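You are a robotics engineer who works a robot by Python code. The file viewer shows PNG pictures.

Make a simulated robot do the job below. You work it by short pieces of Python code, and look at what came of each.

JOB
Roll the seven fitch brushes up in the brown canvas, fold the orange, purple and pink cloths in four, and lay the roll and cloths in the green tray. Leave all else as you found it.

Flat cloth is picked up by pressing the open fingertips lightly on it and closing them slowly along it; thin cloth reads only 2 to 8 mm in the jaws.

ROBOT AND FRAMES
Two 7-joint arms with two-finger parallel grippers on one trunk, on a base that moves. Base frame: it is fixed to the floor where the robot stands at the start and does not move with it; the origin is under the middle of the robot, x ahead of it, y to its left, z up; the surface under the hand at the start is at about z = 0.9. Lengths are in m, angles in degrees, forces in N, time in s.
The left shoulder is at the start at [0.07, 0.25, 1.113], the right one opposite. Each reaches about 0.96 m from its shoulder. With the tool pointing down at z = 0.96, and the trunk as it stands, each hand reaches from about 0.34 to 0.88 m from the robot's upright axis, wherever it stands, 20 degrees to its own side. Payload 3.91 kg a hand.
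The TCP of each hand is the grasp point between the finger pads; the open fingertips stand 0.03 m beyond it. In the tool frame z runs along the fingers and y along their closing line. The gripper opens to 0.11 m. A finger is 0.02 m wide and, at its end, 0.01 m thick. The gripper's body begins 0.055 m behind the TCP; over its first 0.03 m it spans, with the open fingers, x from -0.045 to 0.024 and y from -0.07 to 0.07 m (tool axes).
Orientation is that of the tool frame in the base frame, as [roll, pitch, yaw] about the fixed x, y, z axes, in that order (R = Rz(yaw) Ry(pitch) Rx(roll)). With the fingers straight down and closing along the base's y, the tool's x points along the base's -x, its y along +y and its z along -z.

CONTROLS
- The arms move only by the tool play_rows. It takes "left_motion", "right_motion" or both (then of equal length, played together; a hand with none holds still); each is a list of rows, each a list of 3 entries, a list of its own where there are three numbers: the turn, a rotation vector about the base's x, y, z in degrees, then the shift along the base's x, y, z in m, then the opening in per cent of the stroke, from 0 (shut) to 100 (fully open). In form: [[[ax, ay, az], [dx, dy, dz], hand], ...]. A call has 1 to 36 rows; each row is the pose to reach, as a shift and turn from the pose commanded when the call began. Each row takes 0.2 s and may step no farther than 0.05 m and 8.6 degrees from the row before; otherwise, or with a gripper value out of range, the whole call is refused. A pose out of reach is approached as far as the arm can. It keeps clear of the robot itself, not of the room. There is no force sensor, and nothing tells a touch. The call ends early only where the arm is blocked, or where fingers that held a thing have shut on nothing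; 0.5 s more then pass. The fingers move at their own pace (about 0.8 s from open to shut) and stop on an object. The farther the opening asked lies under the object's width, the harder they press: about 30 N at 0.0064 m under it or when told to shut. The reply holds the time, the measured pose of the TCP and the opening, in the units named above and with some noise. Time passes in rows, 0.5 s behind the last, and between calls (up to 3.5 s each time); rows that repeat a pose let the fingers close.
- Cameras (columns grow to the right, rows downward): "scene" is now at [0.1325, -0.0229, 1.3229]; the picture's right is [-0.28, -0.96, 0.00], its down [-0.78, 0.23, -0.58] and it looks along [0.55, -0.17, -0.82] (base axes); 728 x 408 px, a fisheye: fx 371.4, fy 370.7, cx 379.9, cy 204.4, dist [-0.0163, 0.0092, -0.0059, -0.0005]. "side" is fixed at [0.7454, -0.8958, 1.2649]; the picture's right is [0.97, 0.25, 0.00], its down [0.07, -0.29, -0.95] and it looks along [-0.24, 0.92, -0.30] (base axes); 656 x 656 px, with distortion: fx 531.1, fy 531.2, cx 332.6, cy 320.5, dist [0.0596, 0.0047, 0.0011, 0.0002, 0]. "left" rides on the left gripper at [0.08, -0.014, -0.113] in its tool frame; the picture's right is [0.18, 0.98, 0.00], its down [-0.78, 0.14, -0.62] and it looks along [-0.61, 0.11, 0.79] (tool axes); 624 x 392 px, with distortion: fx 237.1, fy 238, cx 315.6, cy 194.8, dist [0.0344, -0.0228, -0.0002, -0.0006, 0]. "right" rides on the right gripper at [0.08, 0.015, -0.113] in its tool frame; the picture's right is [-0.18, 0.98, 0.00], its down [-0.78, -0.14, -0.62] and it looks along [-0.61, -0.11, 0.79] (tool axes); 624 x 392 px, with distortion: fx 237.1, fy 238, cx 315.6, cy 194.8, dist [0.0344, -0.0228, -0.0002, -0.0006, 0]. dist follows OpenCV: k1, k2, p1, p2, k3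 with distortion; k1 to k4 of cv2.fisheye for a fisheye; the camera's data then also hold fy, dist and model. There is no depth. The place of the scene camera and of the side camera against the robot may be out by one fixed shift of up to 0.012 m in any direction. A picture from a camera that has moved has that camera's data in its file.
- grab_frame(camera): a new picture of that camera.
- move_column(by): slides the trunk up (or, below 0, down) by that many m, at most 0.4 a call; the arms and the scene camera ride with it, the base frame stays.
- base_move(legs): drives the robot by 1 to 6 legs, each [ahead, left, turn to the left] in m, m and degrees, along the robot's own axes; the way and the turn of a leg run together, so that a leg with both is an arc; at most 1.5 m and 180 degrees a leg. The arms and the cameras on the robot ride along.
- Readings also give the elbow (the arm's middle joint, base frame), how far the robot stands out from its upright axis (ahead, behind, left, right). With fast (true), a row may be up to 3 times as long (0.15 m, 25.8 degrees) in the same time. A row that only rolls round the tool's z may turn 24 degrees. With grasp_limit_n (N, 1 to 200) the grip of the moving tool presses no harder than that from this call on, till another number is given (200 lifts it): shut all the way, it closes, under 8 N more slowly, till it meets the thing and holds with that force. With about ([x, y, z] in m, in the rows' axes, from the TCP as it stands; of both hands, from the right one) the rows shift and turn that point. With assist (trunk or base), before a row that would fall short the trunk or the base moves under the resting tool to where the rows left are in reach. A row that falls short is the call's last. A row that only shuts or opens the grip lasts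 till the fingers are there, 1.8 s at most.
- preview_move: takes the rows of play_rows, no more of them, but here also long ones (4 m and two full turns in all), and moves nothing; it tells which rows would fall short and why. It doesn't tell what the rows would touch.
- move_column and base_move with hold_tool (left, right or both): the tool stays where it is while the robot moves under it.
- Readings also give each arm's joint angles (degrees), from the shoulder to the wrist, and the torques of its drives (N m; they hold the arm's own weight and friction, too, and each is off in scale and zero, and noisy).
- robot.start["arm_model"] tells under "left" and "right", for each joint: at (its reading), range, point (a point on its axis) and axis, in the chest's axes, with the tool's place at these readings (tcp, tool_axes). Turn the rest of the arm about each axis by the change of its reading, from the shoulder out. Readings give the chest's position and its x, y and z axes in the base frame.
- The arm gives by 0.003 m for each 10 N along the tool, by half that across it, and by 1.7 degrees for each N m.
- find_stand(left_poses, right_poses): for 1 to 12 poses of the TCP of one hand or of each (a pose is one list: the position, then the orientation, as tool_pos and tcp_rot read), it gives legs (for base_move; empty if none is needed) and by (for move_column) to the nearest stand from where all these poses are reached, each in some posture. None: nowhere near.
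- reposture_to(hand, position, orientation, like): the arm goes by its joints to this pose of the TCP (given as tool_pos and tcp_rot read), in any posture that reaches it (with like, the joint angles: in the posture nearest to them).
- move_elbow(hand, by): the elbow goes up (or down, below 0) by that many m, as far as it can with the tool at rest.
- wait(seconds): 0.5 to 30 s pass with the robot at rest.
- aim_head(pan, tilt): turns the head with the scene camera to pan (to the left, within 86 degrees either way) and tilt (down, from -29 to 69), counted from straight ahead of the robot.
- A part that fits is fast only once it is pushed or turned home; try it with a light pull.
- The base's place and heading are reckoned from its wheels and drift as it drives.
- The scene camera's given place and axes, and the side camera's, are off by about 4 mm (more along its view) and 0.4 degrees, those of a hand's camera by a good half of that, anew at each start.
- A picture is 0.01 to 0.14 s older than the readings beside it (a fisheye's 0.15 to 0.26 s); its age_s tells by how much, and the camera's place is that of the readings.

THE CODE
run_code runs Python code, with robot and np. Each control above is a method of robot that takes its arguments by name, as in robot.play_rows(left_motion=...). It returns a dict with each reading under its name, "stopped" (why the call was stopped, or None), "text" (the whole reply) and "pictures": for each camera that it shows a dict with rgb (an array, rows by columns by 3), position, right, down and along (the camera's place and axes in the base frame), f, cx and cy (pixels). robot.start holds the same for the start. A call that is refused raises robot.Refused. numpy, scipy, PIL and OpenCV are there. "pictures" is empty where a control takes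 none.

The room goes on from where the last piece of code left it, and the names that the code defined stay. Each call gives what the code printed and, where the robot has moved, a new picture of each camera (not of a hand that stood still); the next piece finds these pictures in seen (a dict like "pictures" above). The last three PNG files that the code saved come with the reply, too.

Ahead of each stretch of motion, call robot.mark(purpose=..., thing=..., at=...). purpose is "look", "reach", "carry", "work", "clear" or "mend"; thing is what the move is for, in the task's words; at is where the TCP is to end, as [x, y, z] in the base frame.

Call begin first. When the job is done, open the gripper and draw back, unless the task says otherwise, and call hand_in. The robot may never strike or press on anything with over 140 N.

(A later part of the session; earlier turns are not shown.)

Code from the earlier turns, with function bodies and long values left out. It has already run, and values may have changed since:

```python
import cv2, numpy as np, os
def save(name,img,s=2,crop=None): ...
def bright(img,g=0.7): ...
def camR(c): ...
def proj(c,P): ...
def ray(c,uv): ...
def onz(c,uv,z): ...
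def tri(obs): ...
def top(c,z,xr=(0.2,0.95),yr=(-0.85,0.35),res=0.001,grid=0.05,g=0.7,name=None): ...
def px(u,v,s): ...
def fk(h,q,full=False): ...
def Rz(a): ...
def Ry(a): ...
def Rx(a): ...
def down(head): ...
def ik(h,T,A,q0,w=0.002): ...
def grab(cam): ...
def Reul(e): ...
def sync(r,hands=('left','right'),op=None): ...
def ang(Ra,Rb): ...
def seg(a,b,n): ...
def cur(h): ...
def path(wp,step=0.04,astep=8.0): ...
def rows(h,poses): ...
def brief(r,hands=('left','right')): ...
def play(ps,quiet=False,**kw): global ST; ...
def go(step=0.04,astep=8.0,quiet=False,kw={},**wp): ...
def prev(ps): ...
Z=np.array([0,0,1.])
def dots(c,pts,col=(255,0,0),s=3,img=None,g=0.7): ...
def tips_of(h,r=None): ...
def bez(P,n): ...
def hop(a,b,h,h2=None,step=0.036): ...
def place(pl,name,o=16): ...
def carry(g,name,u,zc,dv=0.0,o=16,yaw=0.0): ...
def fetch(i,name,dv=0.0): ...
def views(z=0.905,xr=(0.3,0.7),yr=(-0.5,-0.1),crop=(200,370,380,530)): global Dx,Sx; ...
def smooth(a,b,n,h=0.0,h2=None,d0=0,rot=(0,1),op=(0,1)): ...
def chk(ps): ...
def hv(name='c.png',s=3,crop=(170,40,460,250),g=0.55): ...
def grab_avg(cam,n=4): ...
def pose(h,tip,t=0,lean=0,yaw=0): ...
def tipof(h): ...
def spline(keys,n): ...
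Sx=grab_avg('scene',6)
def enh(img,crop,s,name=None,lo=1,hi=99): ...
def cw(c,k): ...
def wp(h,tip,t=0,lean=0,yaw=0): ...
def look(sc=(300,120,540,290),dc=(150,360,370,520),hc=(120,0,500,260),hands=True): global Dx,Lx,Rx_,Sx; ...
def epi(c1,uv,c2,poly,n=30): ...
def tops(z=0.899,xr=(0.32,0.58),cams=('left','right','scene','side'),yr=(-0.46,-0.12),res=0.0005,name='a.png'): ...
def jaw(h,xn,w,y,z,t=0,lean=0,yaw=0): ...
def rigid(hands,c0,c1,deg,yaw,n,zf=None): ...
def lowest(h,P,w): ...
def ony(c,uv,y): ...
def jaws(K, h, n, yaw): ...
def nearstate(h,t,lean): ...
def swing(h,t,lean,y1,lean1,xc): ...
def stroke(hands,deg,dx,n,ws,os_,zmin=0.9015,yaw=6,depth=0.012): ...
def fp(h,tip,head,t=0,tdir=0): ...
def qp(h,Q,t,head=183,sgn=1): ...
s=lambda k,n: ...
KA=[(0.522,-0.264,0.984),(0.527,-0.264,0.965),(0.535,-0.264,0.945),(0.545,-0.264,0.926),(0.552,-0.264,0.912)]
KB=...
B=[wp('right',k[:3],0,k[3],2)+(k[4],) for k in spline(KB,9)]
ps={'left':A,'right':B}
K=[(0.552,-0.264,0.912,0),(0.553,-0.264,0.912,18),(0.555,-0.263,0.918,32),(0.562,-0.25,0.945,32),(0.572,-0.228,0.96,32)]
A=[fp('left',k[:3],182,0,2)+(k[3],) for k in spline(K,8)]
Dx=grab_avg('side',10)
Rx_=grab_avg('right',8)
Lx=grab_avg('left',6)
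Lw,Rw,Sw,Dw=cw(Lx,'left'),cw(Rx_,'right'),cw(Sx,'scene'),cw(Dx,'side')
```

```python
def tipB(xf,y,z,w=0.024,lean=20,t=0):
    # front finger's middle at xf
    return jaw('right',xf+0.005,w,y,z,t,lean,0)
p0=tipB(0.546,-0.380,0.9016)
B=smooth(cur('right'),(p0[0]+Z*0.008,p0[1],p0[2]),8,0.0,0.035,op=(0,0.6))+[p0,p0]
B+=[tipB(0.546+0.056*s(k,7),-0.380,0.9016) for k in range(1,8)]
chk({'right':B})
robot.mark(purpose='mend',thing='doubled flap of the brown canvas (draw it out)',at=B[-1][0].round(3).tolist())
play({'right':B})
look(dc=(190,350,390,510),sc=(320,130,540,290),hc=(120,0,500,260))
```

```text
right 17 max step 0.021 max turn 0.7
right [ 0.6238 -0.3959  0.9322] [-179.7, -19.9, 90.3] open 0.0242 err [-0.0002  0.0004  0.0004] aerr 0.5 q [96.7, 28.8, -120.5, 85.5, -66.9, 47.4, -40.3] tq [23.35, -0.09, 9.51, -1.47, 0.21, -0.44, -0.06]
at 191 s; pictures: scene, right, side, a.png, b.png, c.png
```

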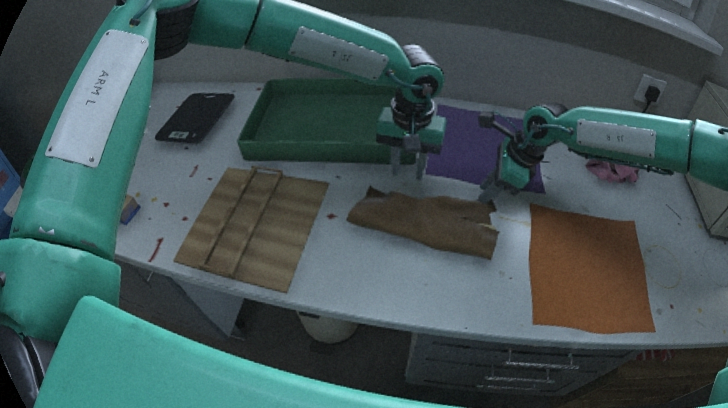

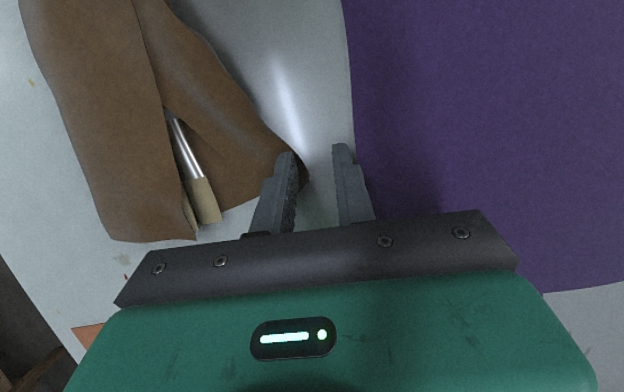

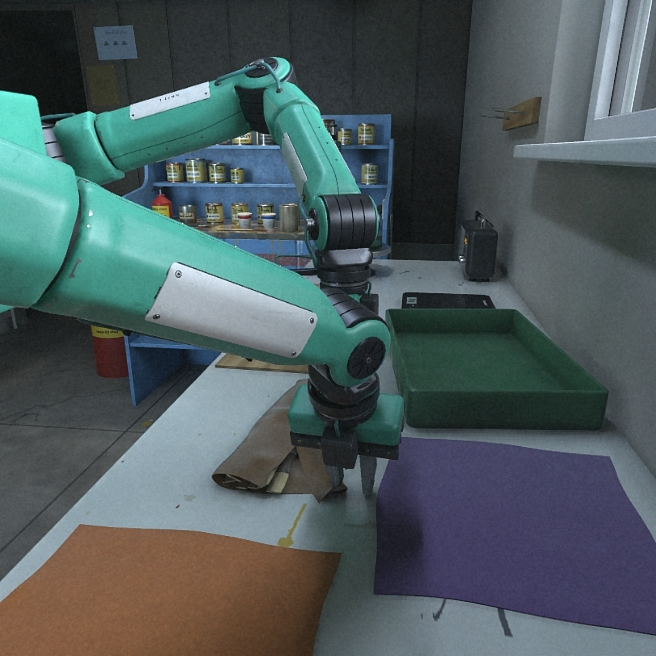

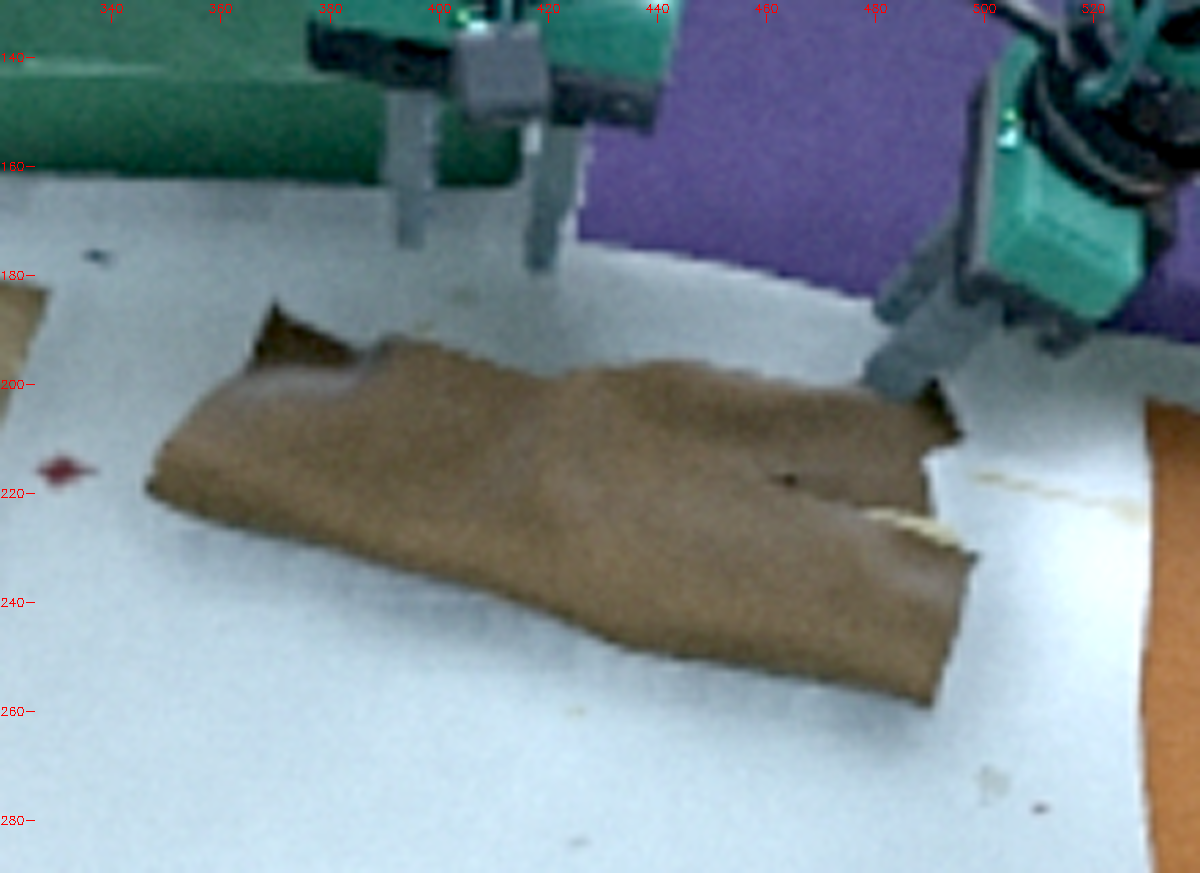

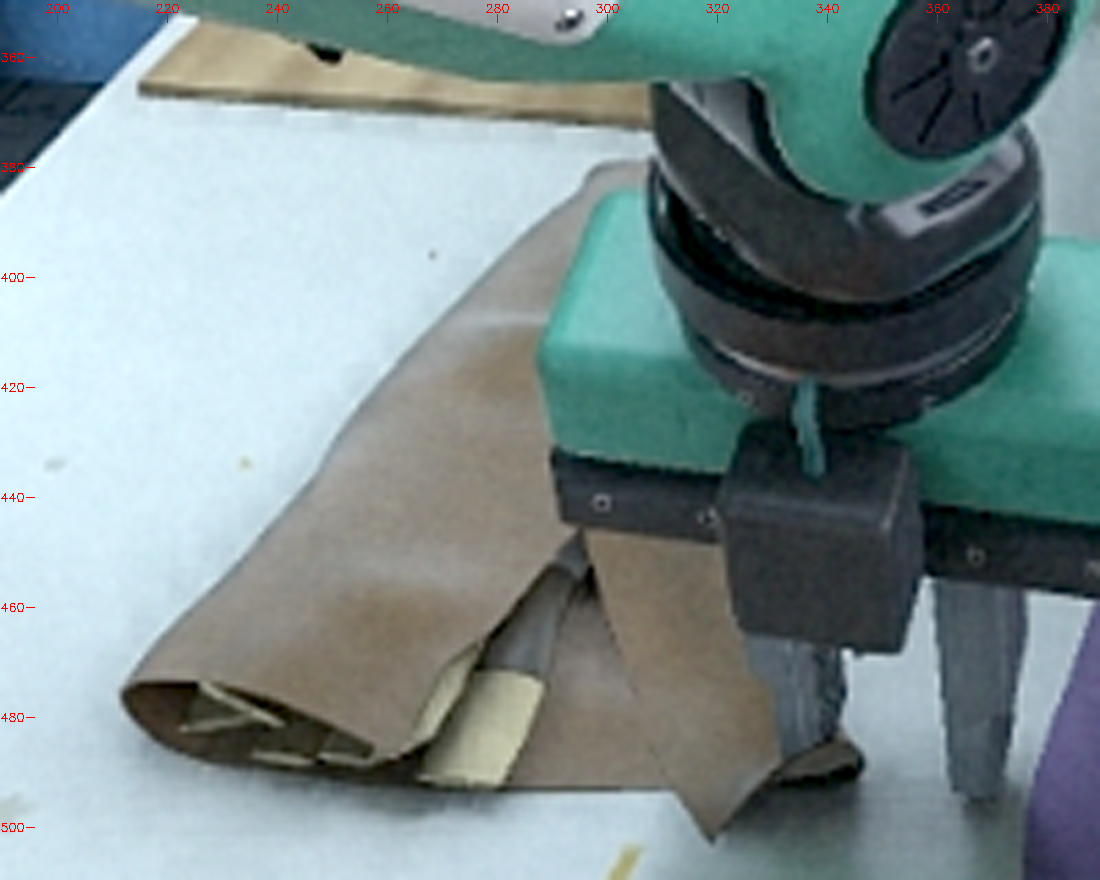

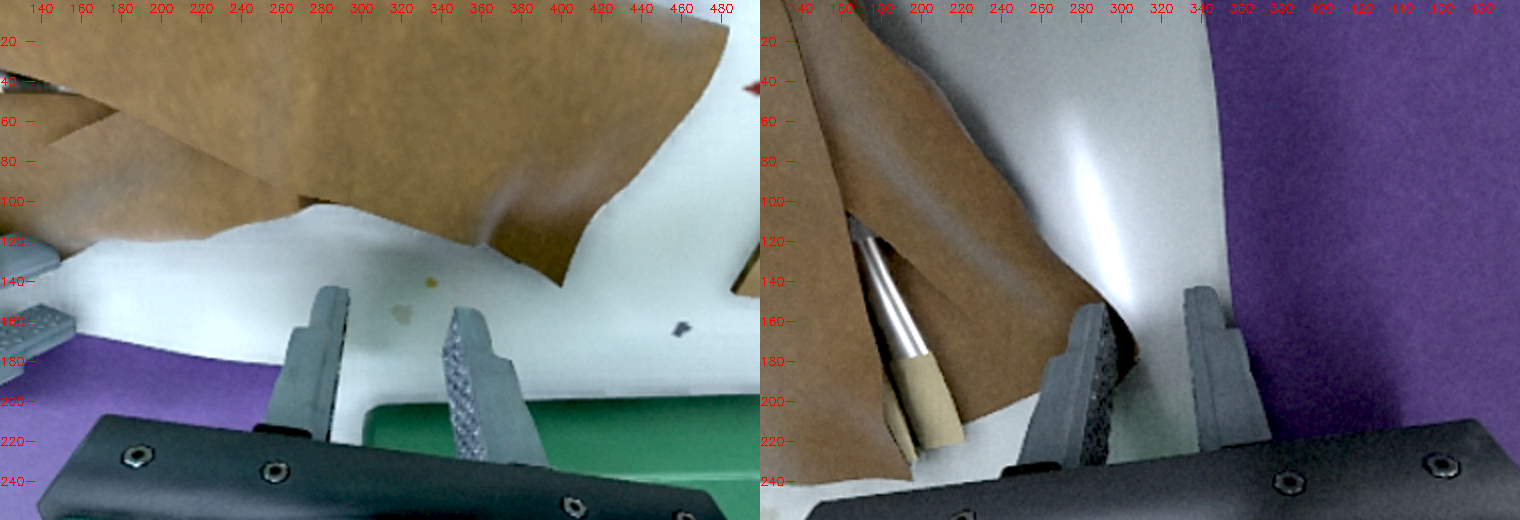

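```python
B=[tipB(0.602-0.03*u*u,-0.380-0.004*u,0.9016+0.05*u,w=0.024+0.03*u) for u in (0.15,0.4,0.7,0.92,1.0)]
robot.mark(purpose='mend',thing='doubled flap of the brown canvas',at=B[-1][0].round(3).tolist())
play({'right':B})
look(dc=(190,350,390,510),sc=(320,130,540,290),hc=(120,0,500,260))
tops(z=0.902,xr=(0.43,0.65),yr=(-0.44,-0.11),name='a.png')
```

```text
right [ 0.6086 -0.4003  0.9824] [179.7, -20.0, 90.3] open 0.0542 err [-0.0004 -0.      0.0006] aerr 0.3 q [102.9, 31.3, -120.9, 91.5, -66.1, 49.0, -37.0] tq [22.76, -0.7, 9.71, -1.54, 0.35, -0.33, -0.02]
at 193 s; pictures: scene, right, side, b.png, c.png, a.png
```

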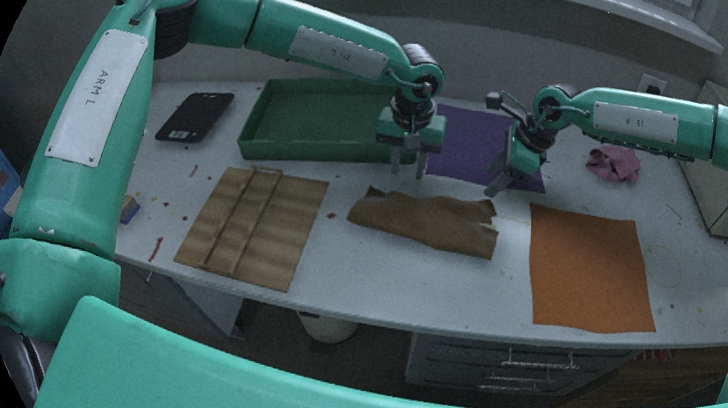

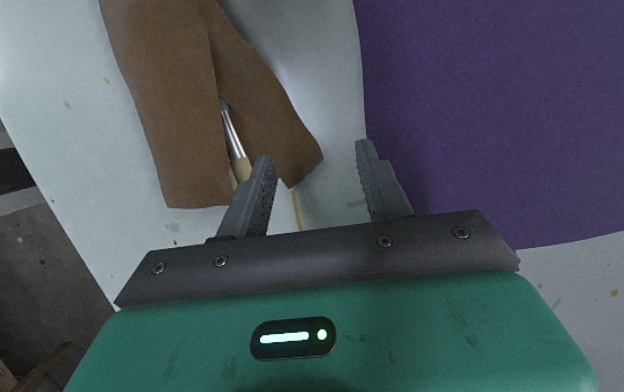

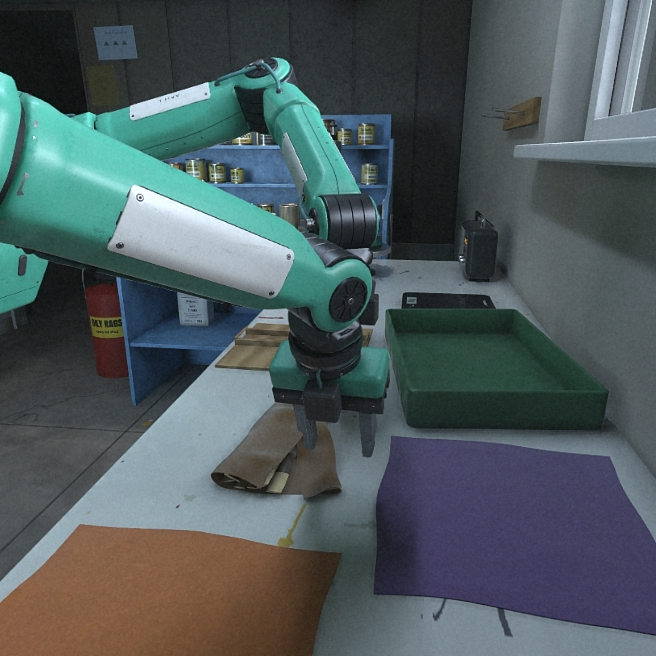

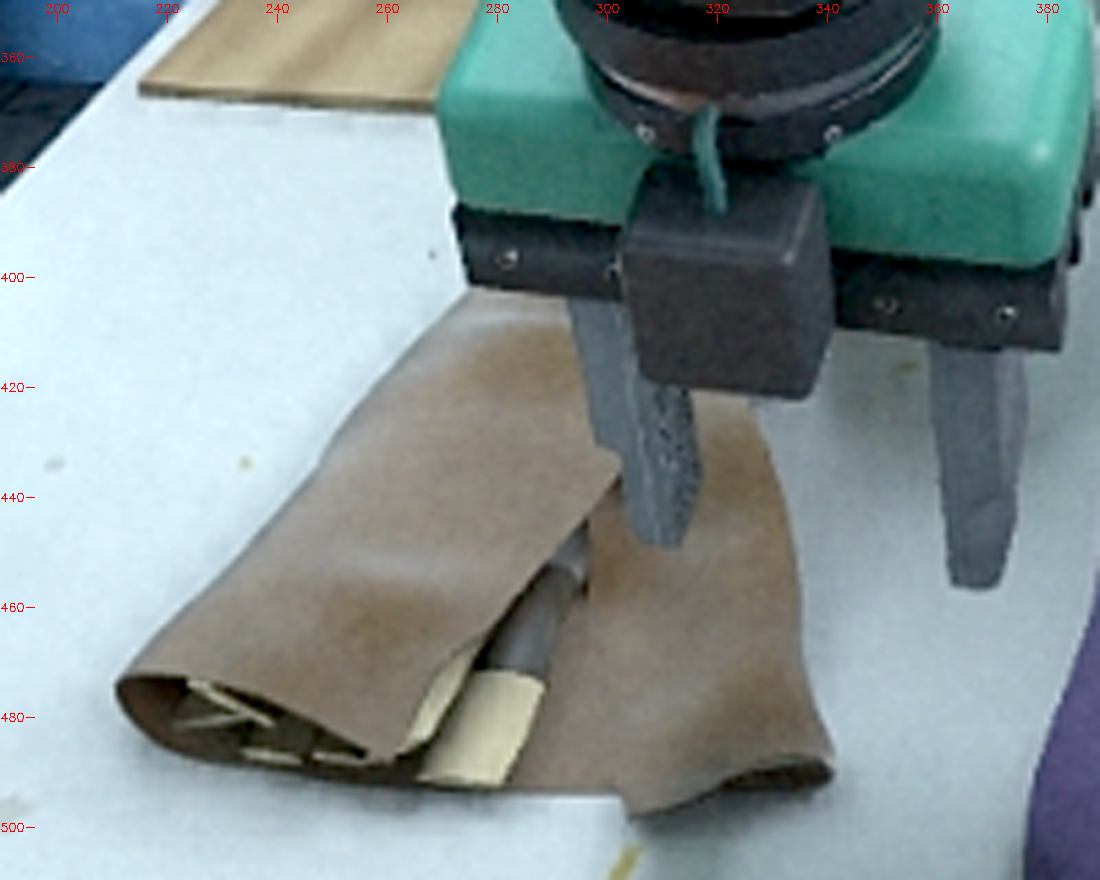

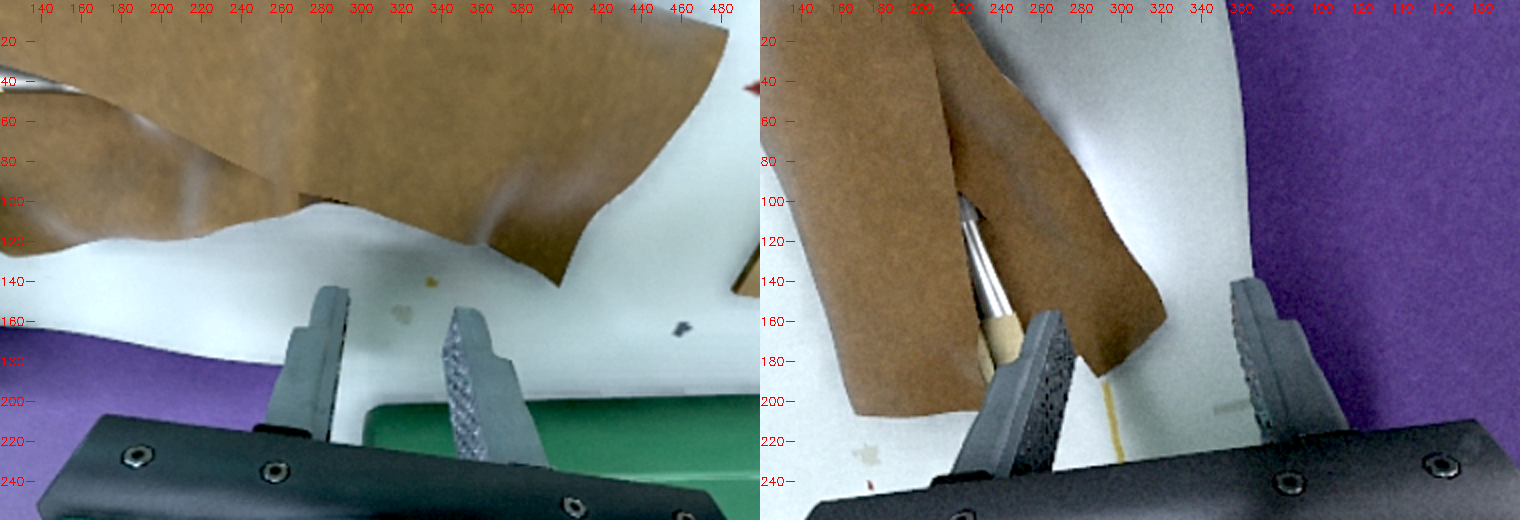

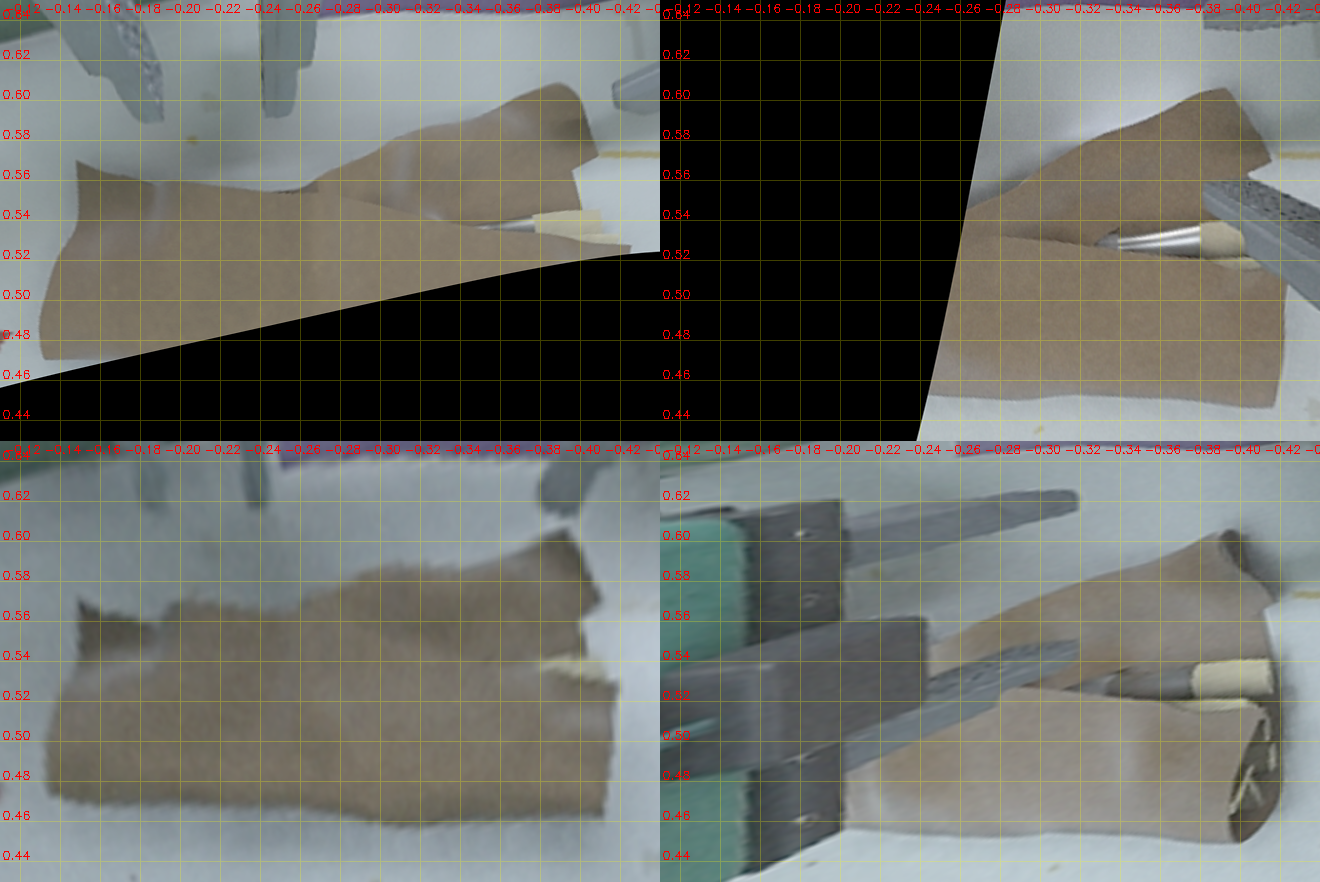

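```python
def spreadB(xn,w,y,z=0.8990,dz=0.0018,lean=20): return jaw('right',xn,w,y,z,np.degrees(np.arcsin(dz/(w+0.01))),lean,0)
p0=spreadB(0.5528,0.0135,-0.383)
B=smooth(cur('right'),(p0[0]+Z*0.010,p0[1],p0[2]),6,0.0,0.02,op=(0,0.6))+[(p0[0]+Z*0.003,p0[1],p0[2]),p0]
B+=[spreadB(0.5528,0.0135+0.063*k/10,-0.383) for k in range(1,11)]
chk({'right':B})
robot.mark(purpose='mend',thing='doubled flap of the brown canvas (draw it out)',at=B[-1][0].round(3).tolist())
play({'right':B})
look(dc=(190,350,390,510),sc=(320,130,540,290),hc=(120,0,500,260))
```

```text
right 18 max step 0.014 max turn 0.9
right [ 0.5954 -0.3988  0.932 ] [179.0, -19.9, 90.4] open 0.0766 err [-0.0001  0.0005  0.002 ] aerr 0.3 q [99.2, 30.5, -123.3, 92.5, -70.8, 43.5, -34.4] tq [21.78, 0.58, 7.12, -1.11, -0.34, -0.35, -0.08]
at 197 s; pictures: scene, right, side, a.png, b.png, c.png
```

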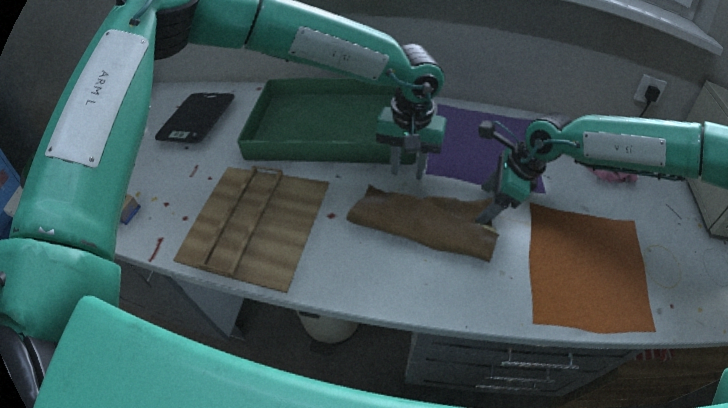

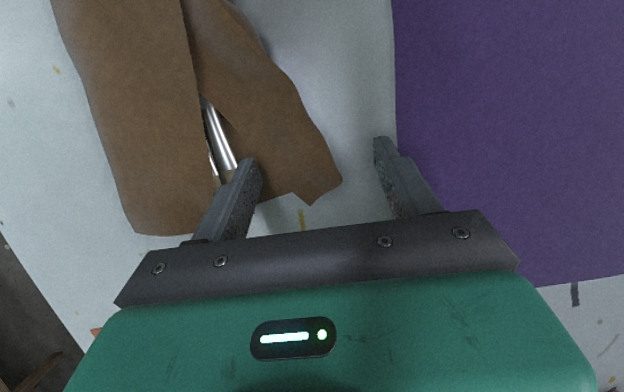

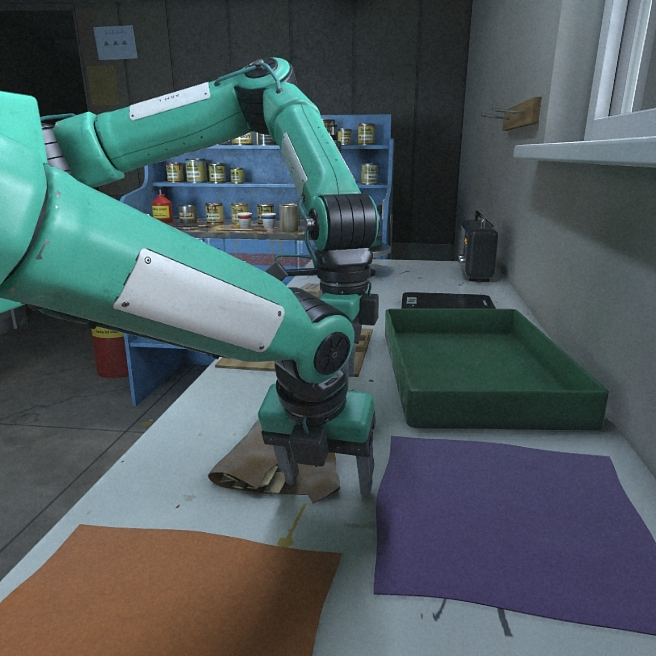

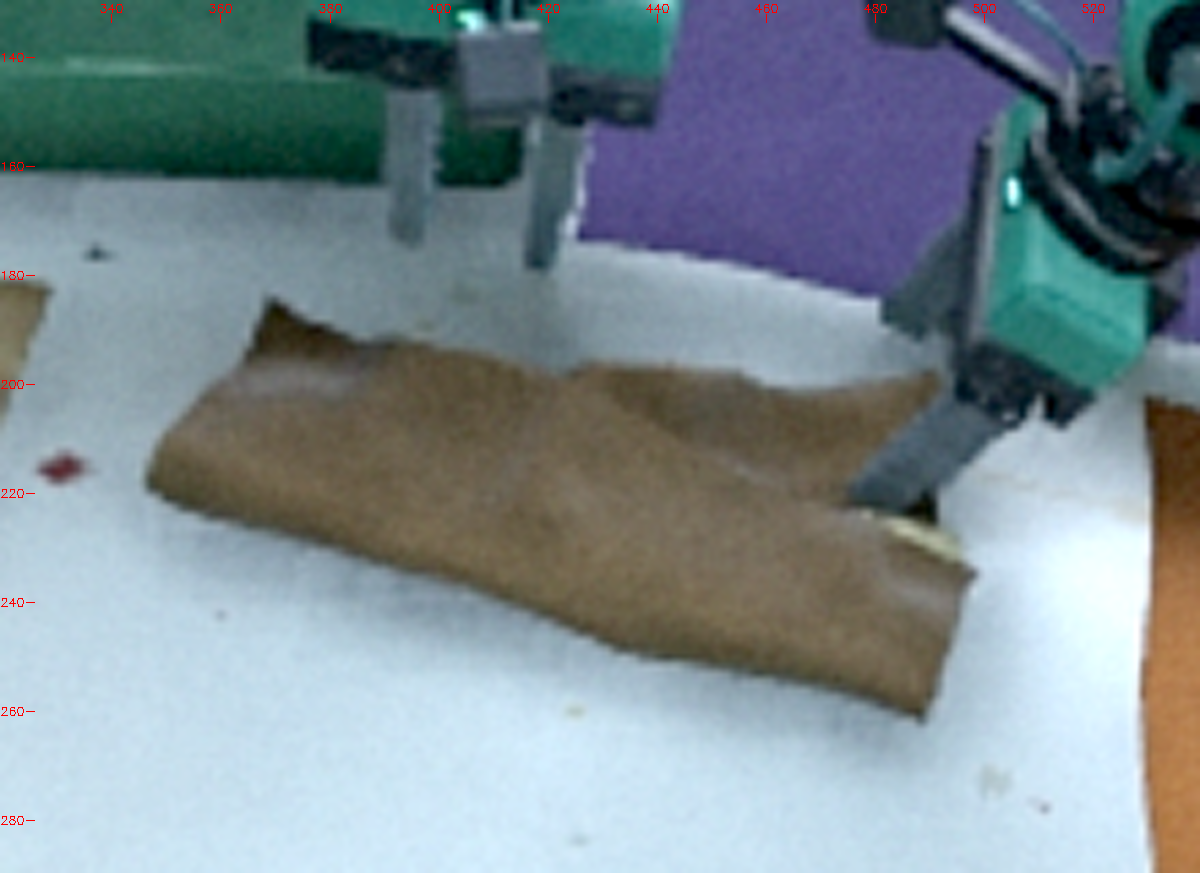

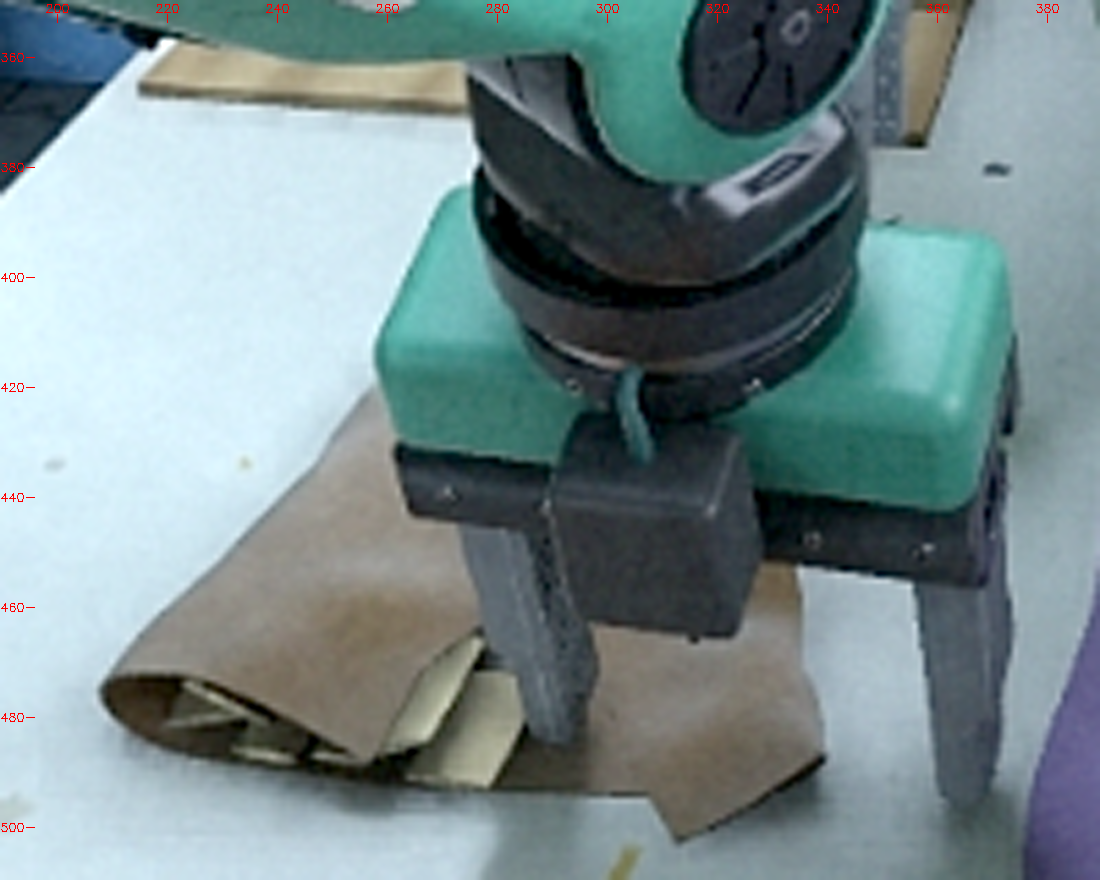

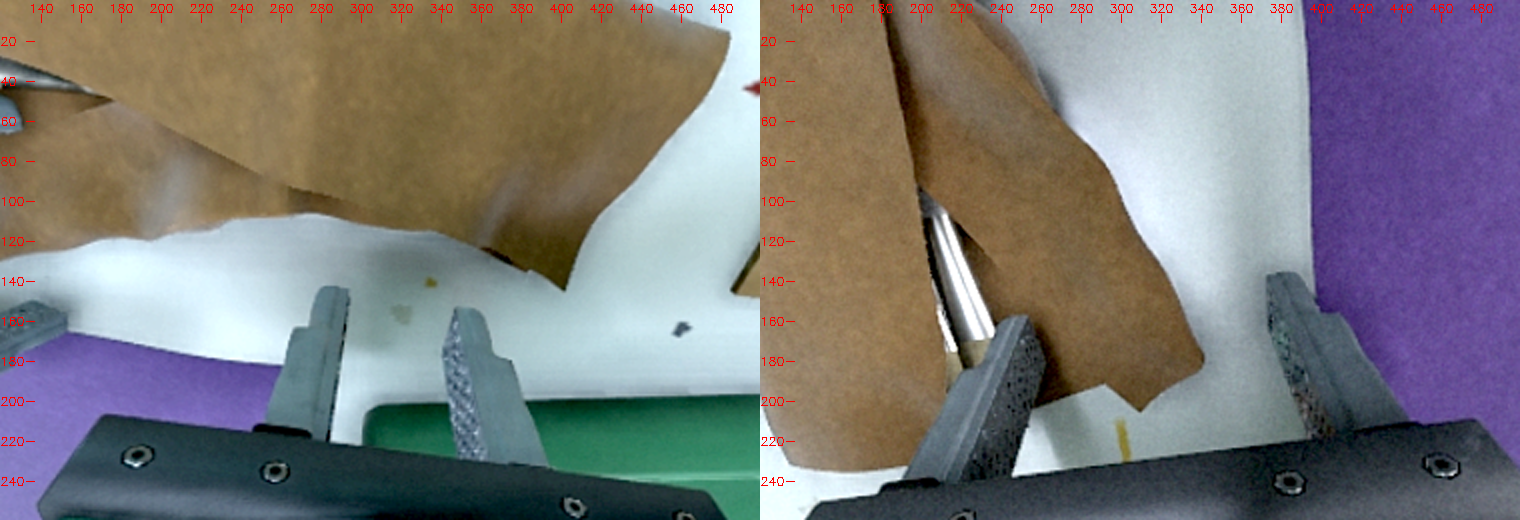

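```python
Dx=grab_avg('side',6); Rx_=grab_avg('right',6)
Lw,Rw,Sw,Dw=cw(Lx,'left'),cw(Rx_,'right'),cw(Sx,'scene'),cw(Dx,'side')
print('corner',tri([(Rw,(309.5,205.5)),(Dw,(313,502))]))
print('notch',tri([(Rw,(292,191.5)),(Dw,(307.5,494))]))
print('crease end',tri([(Rw,(341,182)),(Dw,(339,487))]))
for uv in [(309.5,205.5),(292,191.5),(341,182)]: print(onz(Rw,uv,0.900),onz(Rw,uv,0.904))
tops(z=0.901,xr=(0.51,0.64),yr=(-0.44,-0.30),res=0.0002,cams=('right','side'),name='a.png')
```

```text
corner (array([ 0.5801, -0.4168,  0.8984]), [0.0003, 0.0003])
notch (array([ 0.5695, -0.404 ,  0.8979]), [0.0001, 0.0001])
crease end (array([ 0.6053, -0.3993,  0.9098]), [0.0005, 0.0005])
[ 0.5806 -0.4161  0.9   ] [ 0.5812 -0.4147  0.904 ]
[ 0.5699 -0.4035  0.9   ] [ 0.5707 -0.4023  0.904 ]
[ 0.606 -0.402  0.9  ] [ 0.606  -0.4008  0.904 ]
at 197 s; pictures: a.png
```

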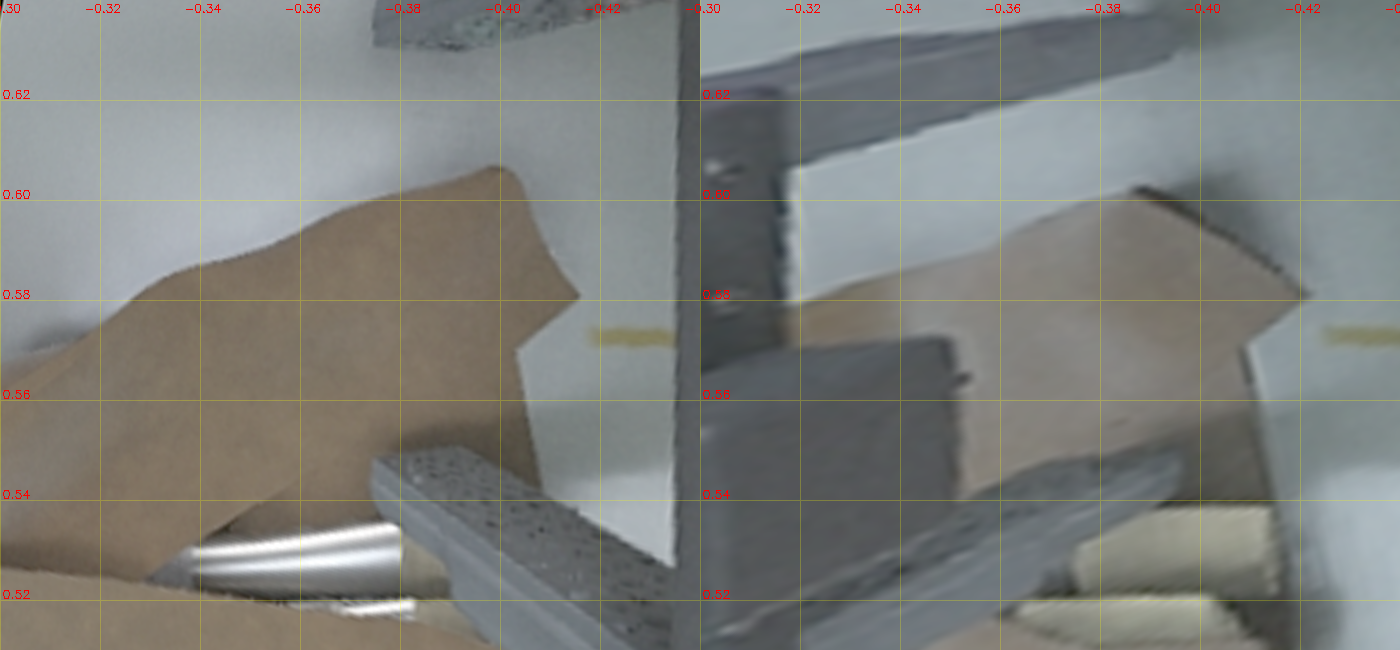

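```python
p0=wp('right',[0.580,-0.4035,0.8995],0,20,0)+(0,)
B=smooth(cur('right'),(p0[0]+Z*0.010,p0[1],0),7,0.02,0.018,op=(0.1,0.75))+[(p0[0]+Z*0.003,p0[1],0),p0]
B+=[wp('right',[0.580+0.054*s(k,7),-0.4035-0.010*min(1,k/4),0.8995],0,20,0)+(0,) for k in range(1,8)]
chk({'right':B})
robot.mark(purpose='mend',thing='corner of the brown canvas (unroll the doubled flap)',at=B[-1][0].round(3).tolist())
play({'right':B})
look(dc=(200,350,400,520),sc=(320,130,540,290),hc=(120,0,500,260))
```

```text
right 16 max step 0.012 max turn 0.2
right [ 0.6378 -0.4288  0.9318] [180.0, -20.0, 90.0] open 0.0 err [-0.0012  0.001   0.0021] aerr 0.0 q [96.4, 31.8, -120.2, 83.9, -65.7, 48.6, -44.7] tq [21.03, -0.53, 6.96, -1.62, -0.19, -0.26, -0.03]
at 200 s; pictures: scene, right, side, a.png, b.png, c.png
```

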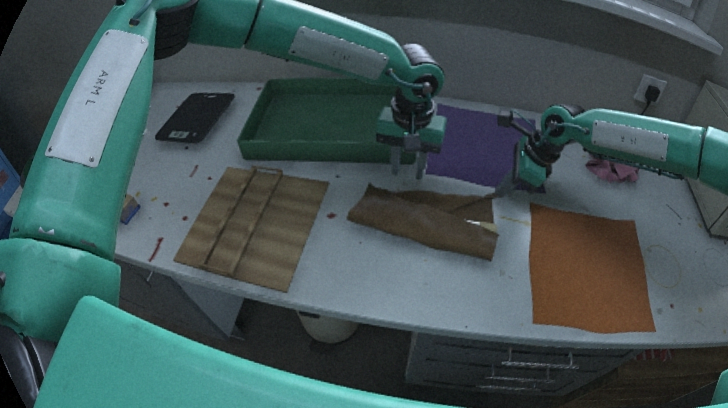

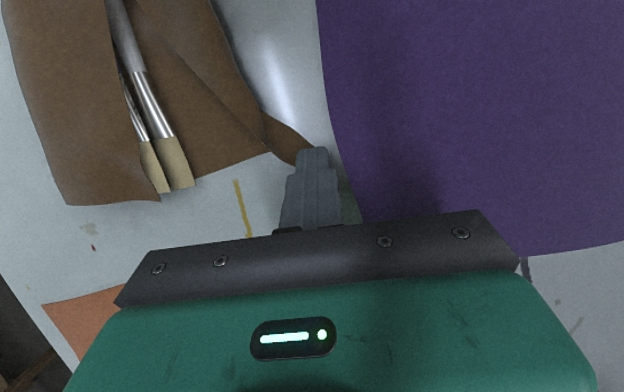

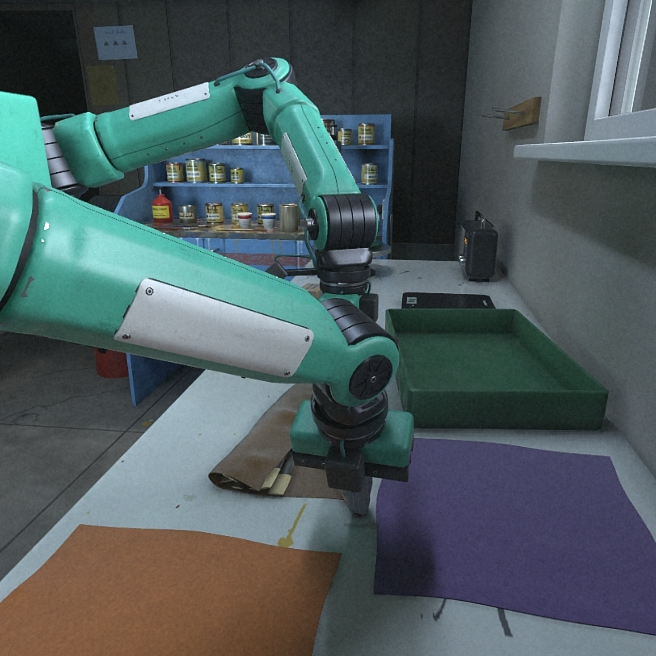

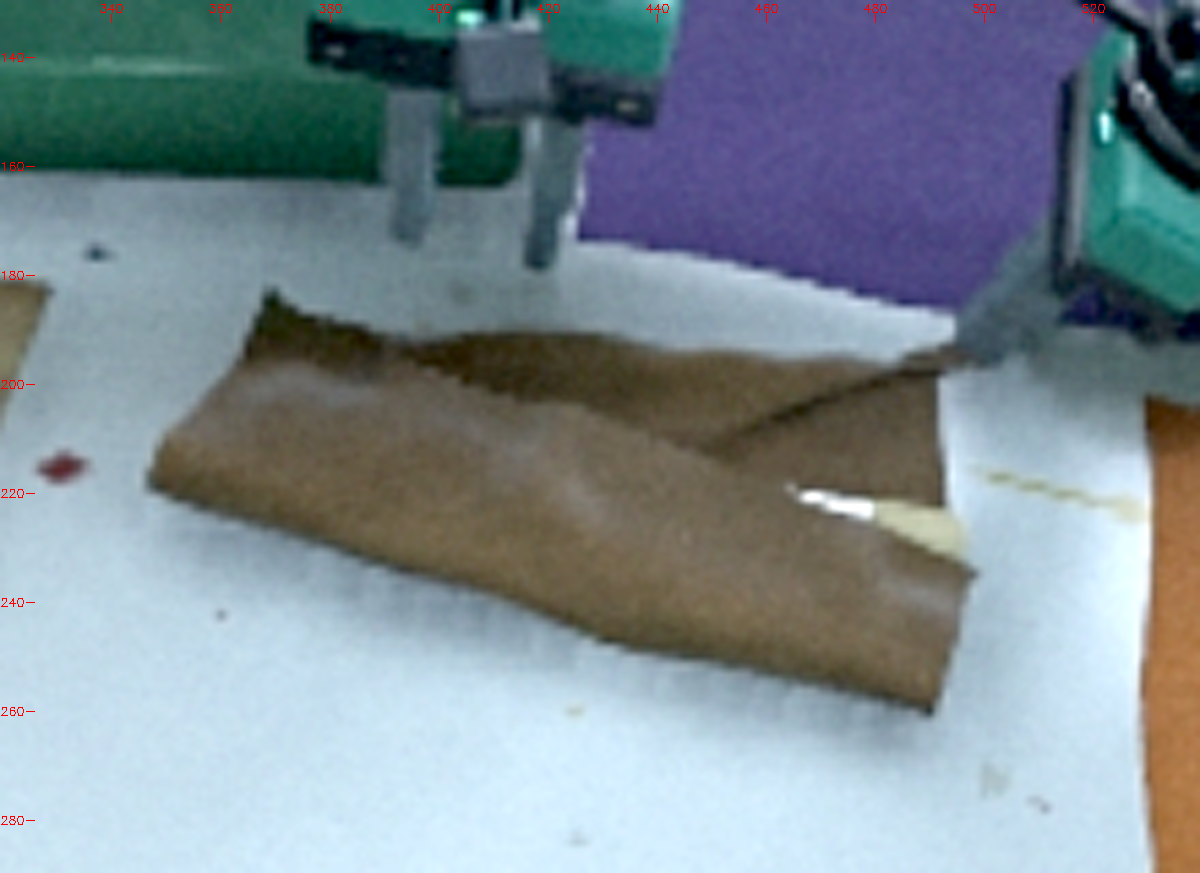

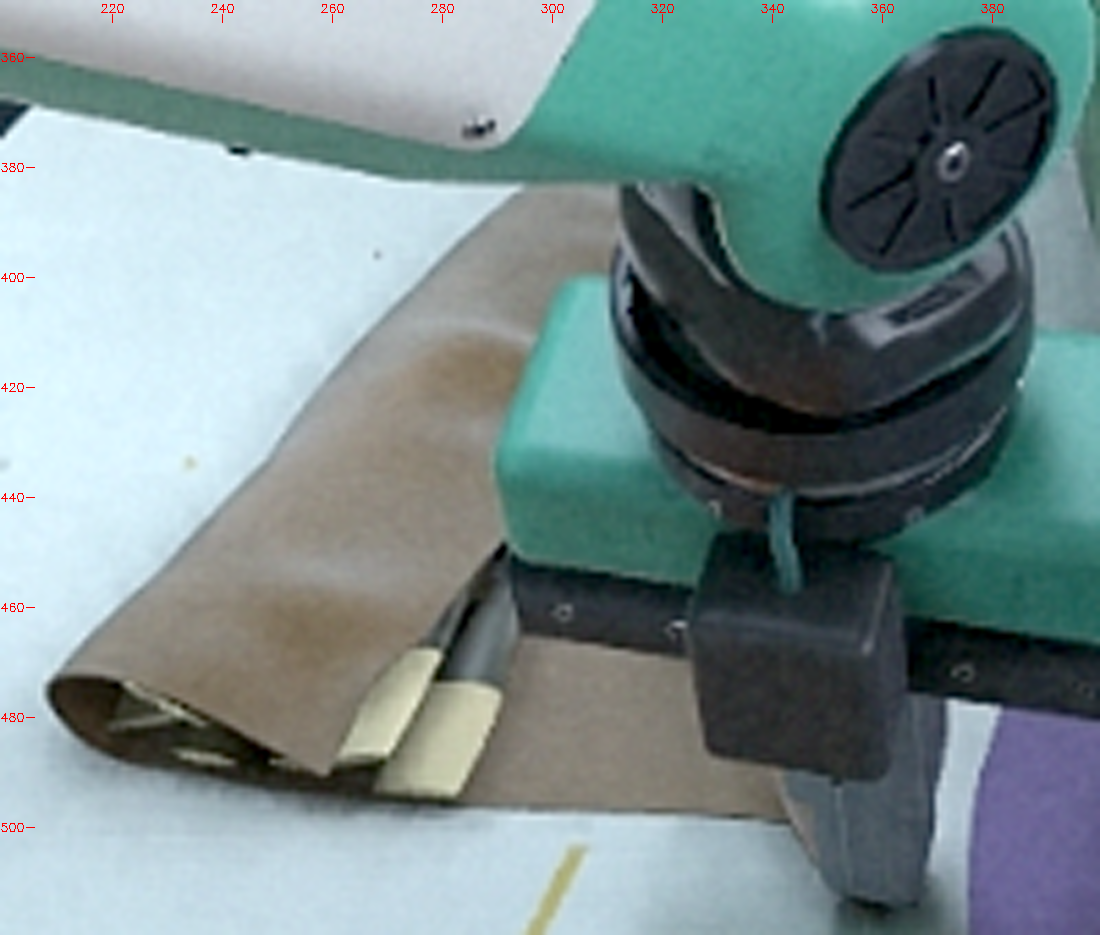

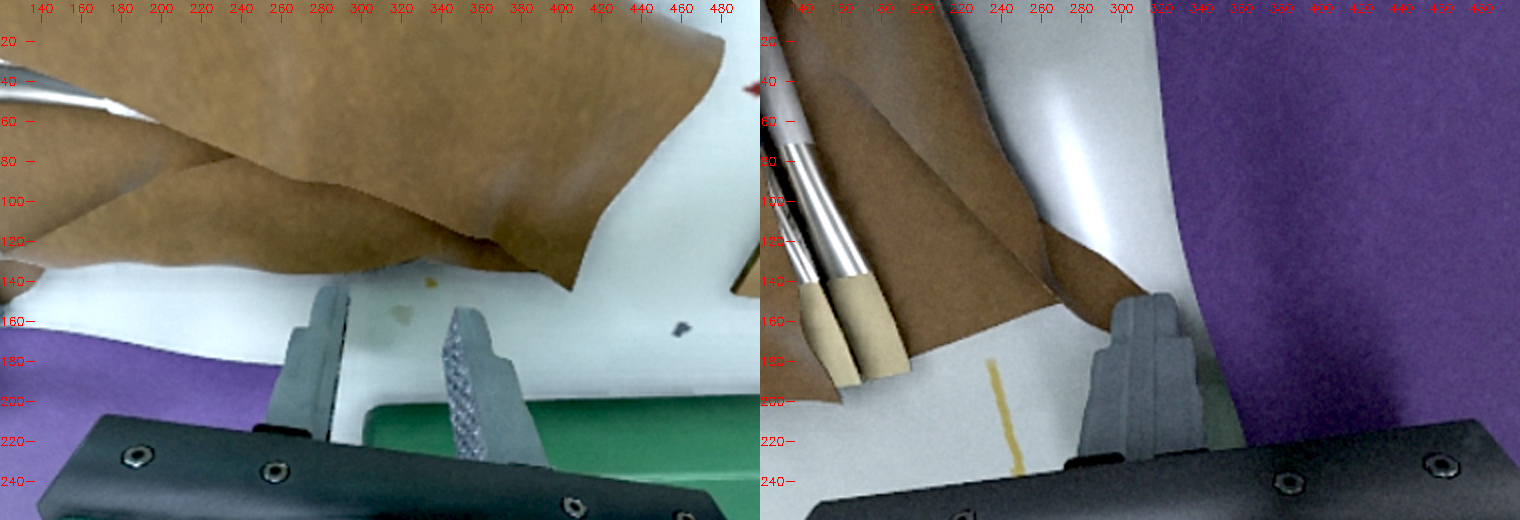

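```python
Lw,Rw,Sw,Dw=cw(Lx,'left'),cw(Rx_,'right'),cw(Sx,'scene'),cw(Dx,'side')
tops(z=0.905,xr=(0.43,0.66),yr=(-0.44,-0.11),name='a.png')
# flap edge: right camera polyline against left camera polyline
def curve3(c1,P1,c2,P2,n=7):
    P1=np.array(P1,float);P2=np.array(P2,float)
    d1=np.vstack([np.linspace(P1[i],P1[i+1],n,endpoint=False) for i in range(len(P1)-1)]+[P1[-1:]])
    d2=np.vstack([np.linspace(P2[i],P2[i+1],60) for i in range(len(P2)-1)])
    out=[]
    for u in d1:
        zs=np.arange(0.893,1.06,0.0005); X=np.array([onz(c1,u,z) for z in zs]); uv=proj(c2,X)
        D=np.linalg.norm(uv[:,None]-d2[None],axis=2).min(1); i=D.argmin(); out.append(np.r_[X[i],D[i]])
    return np.array(out)
print(curve3(Lw,[(124,126),(160,106),(200,89),(237,77)],Rw,[(150,25),(165,42),(200,76),(235,114),(268,150),(295,166)],3).round(3))
print(curve3(Lw,[(124,126),(160,106),(200,89),(237,77)],Sw,[(448,213),(462,206),(476,200),(490,196)],3).round(3))
enh(Lx['rgb'],(60,0,440,170),4,'b.png',hi=70)
```

```text
[[ 0.592 -0.371  0.928  0.314]
 [ 0.586 -0.362  0.925  0.233]
 [ 0.58  -0.354  0.923  0.235]
 [ 0.573 -0.345  0.922  0.275]
 [ 0.566 -0.334  0.923  0.116]
 [ 0.561 -0.326  0.92   1.798]
 [ 0.558 -0.32   0.91   7.948]
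 [ 0.556 -0.313  0.901 14.529]
 [ 0.553 -0.306  0.893 21.092]
 [ 0.548 -0.297  0.893 35.377]]
[[ 0.603 -0.384  0.909  0.028]
 [ 0.594 -0.373  0.909  0.042]
 [ 0.587 -0.363  0.909  0.099]
 [ 0.58  -0.354  0.906  0.077]
 [ 0.574 -0.344  0.903  0.077]
 [ 0.569 -0.335  0.898  0.134]
 [ 0.564 -0.326  0.893  0.119]
 [ 0.558 -0.316  0.893  1.685]
 [ 0.553 -0.306  0.893  4.913]
 [ 0.548 -0.297  0.893 10.063]]
at 200 s; pictures: a.png, b.png
```

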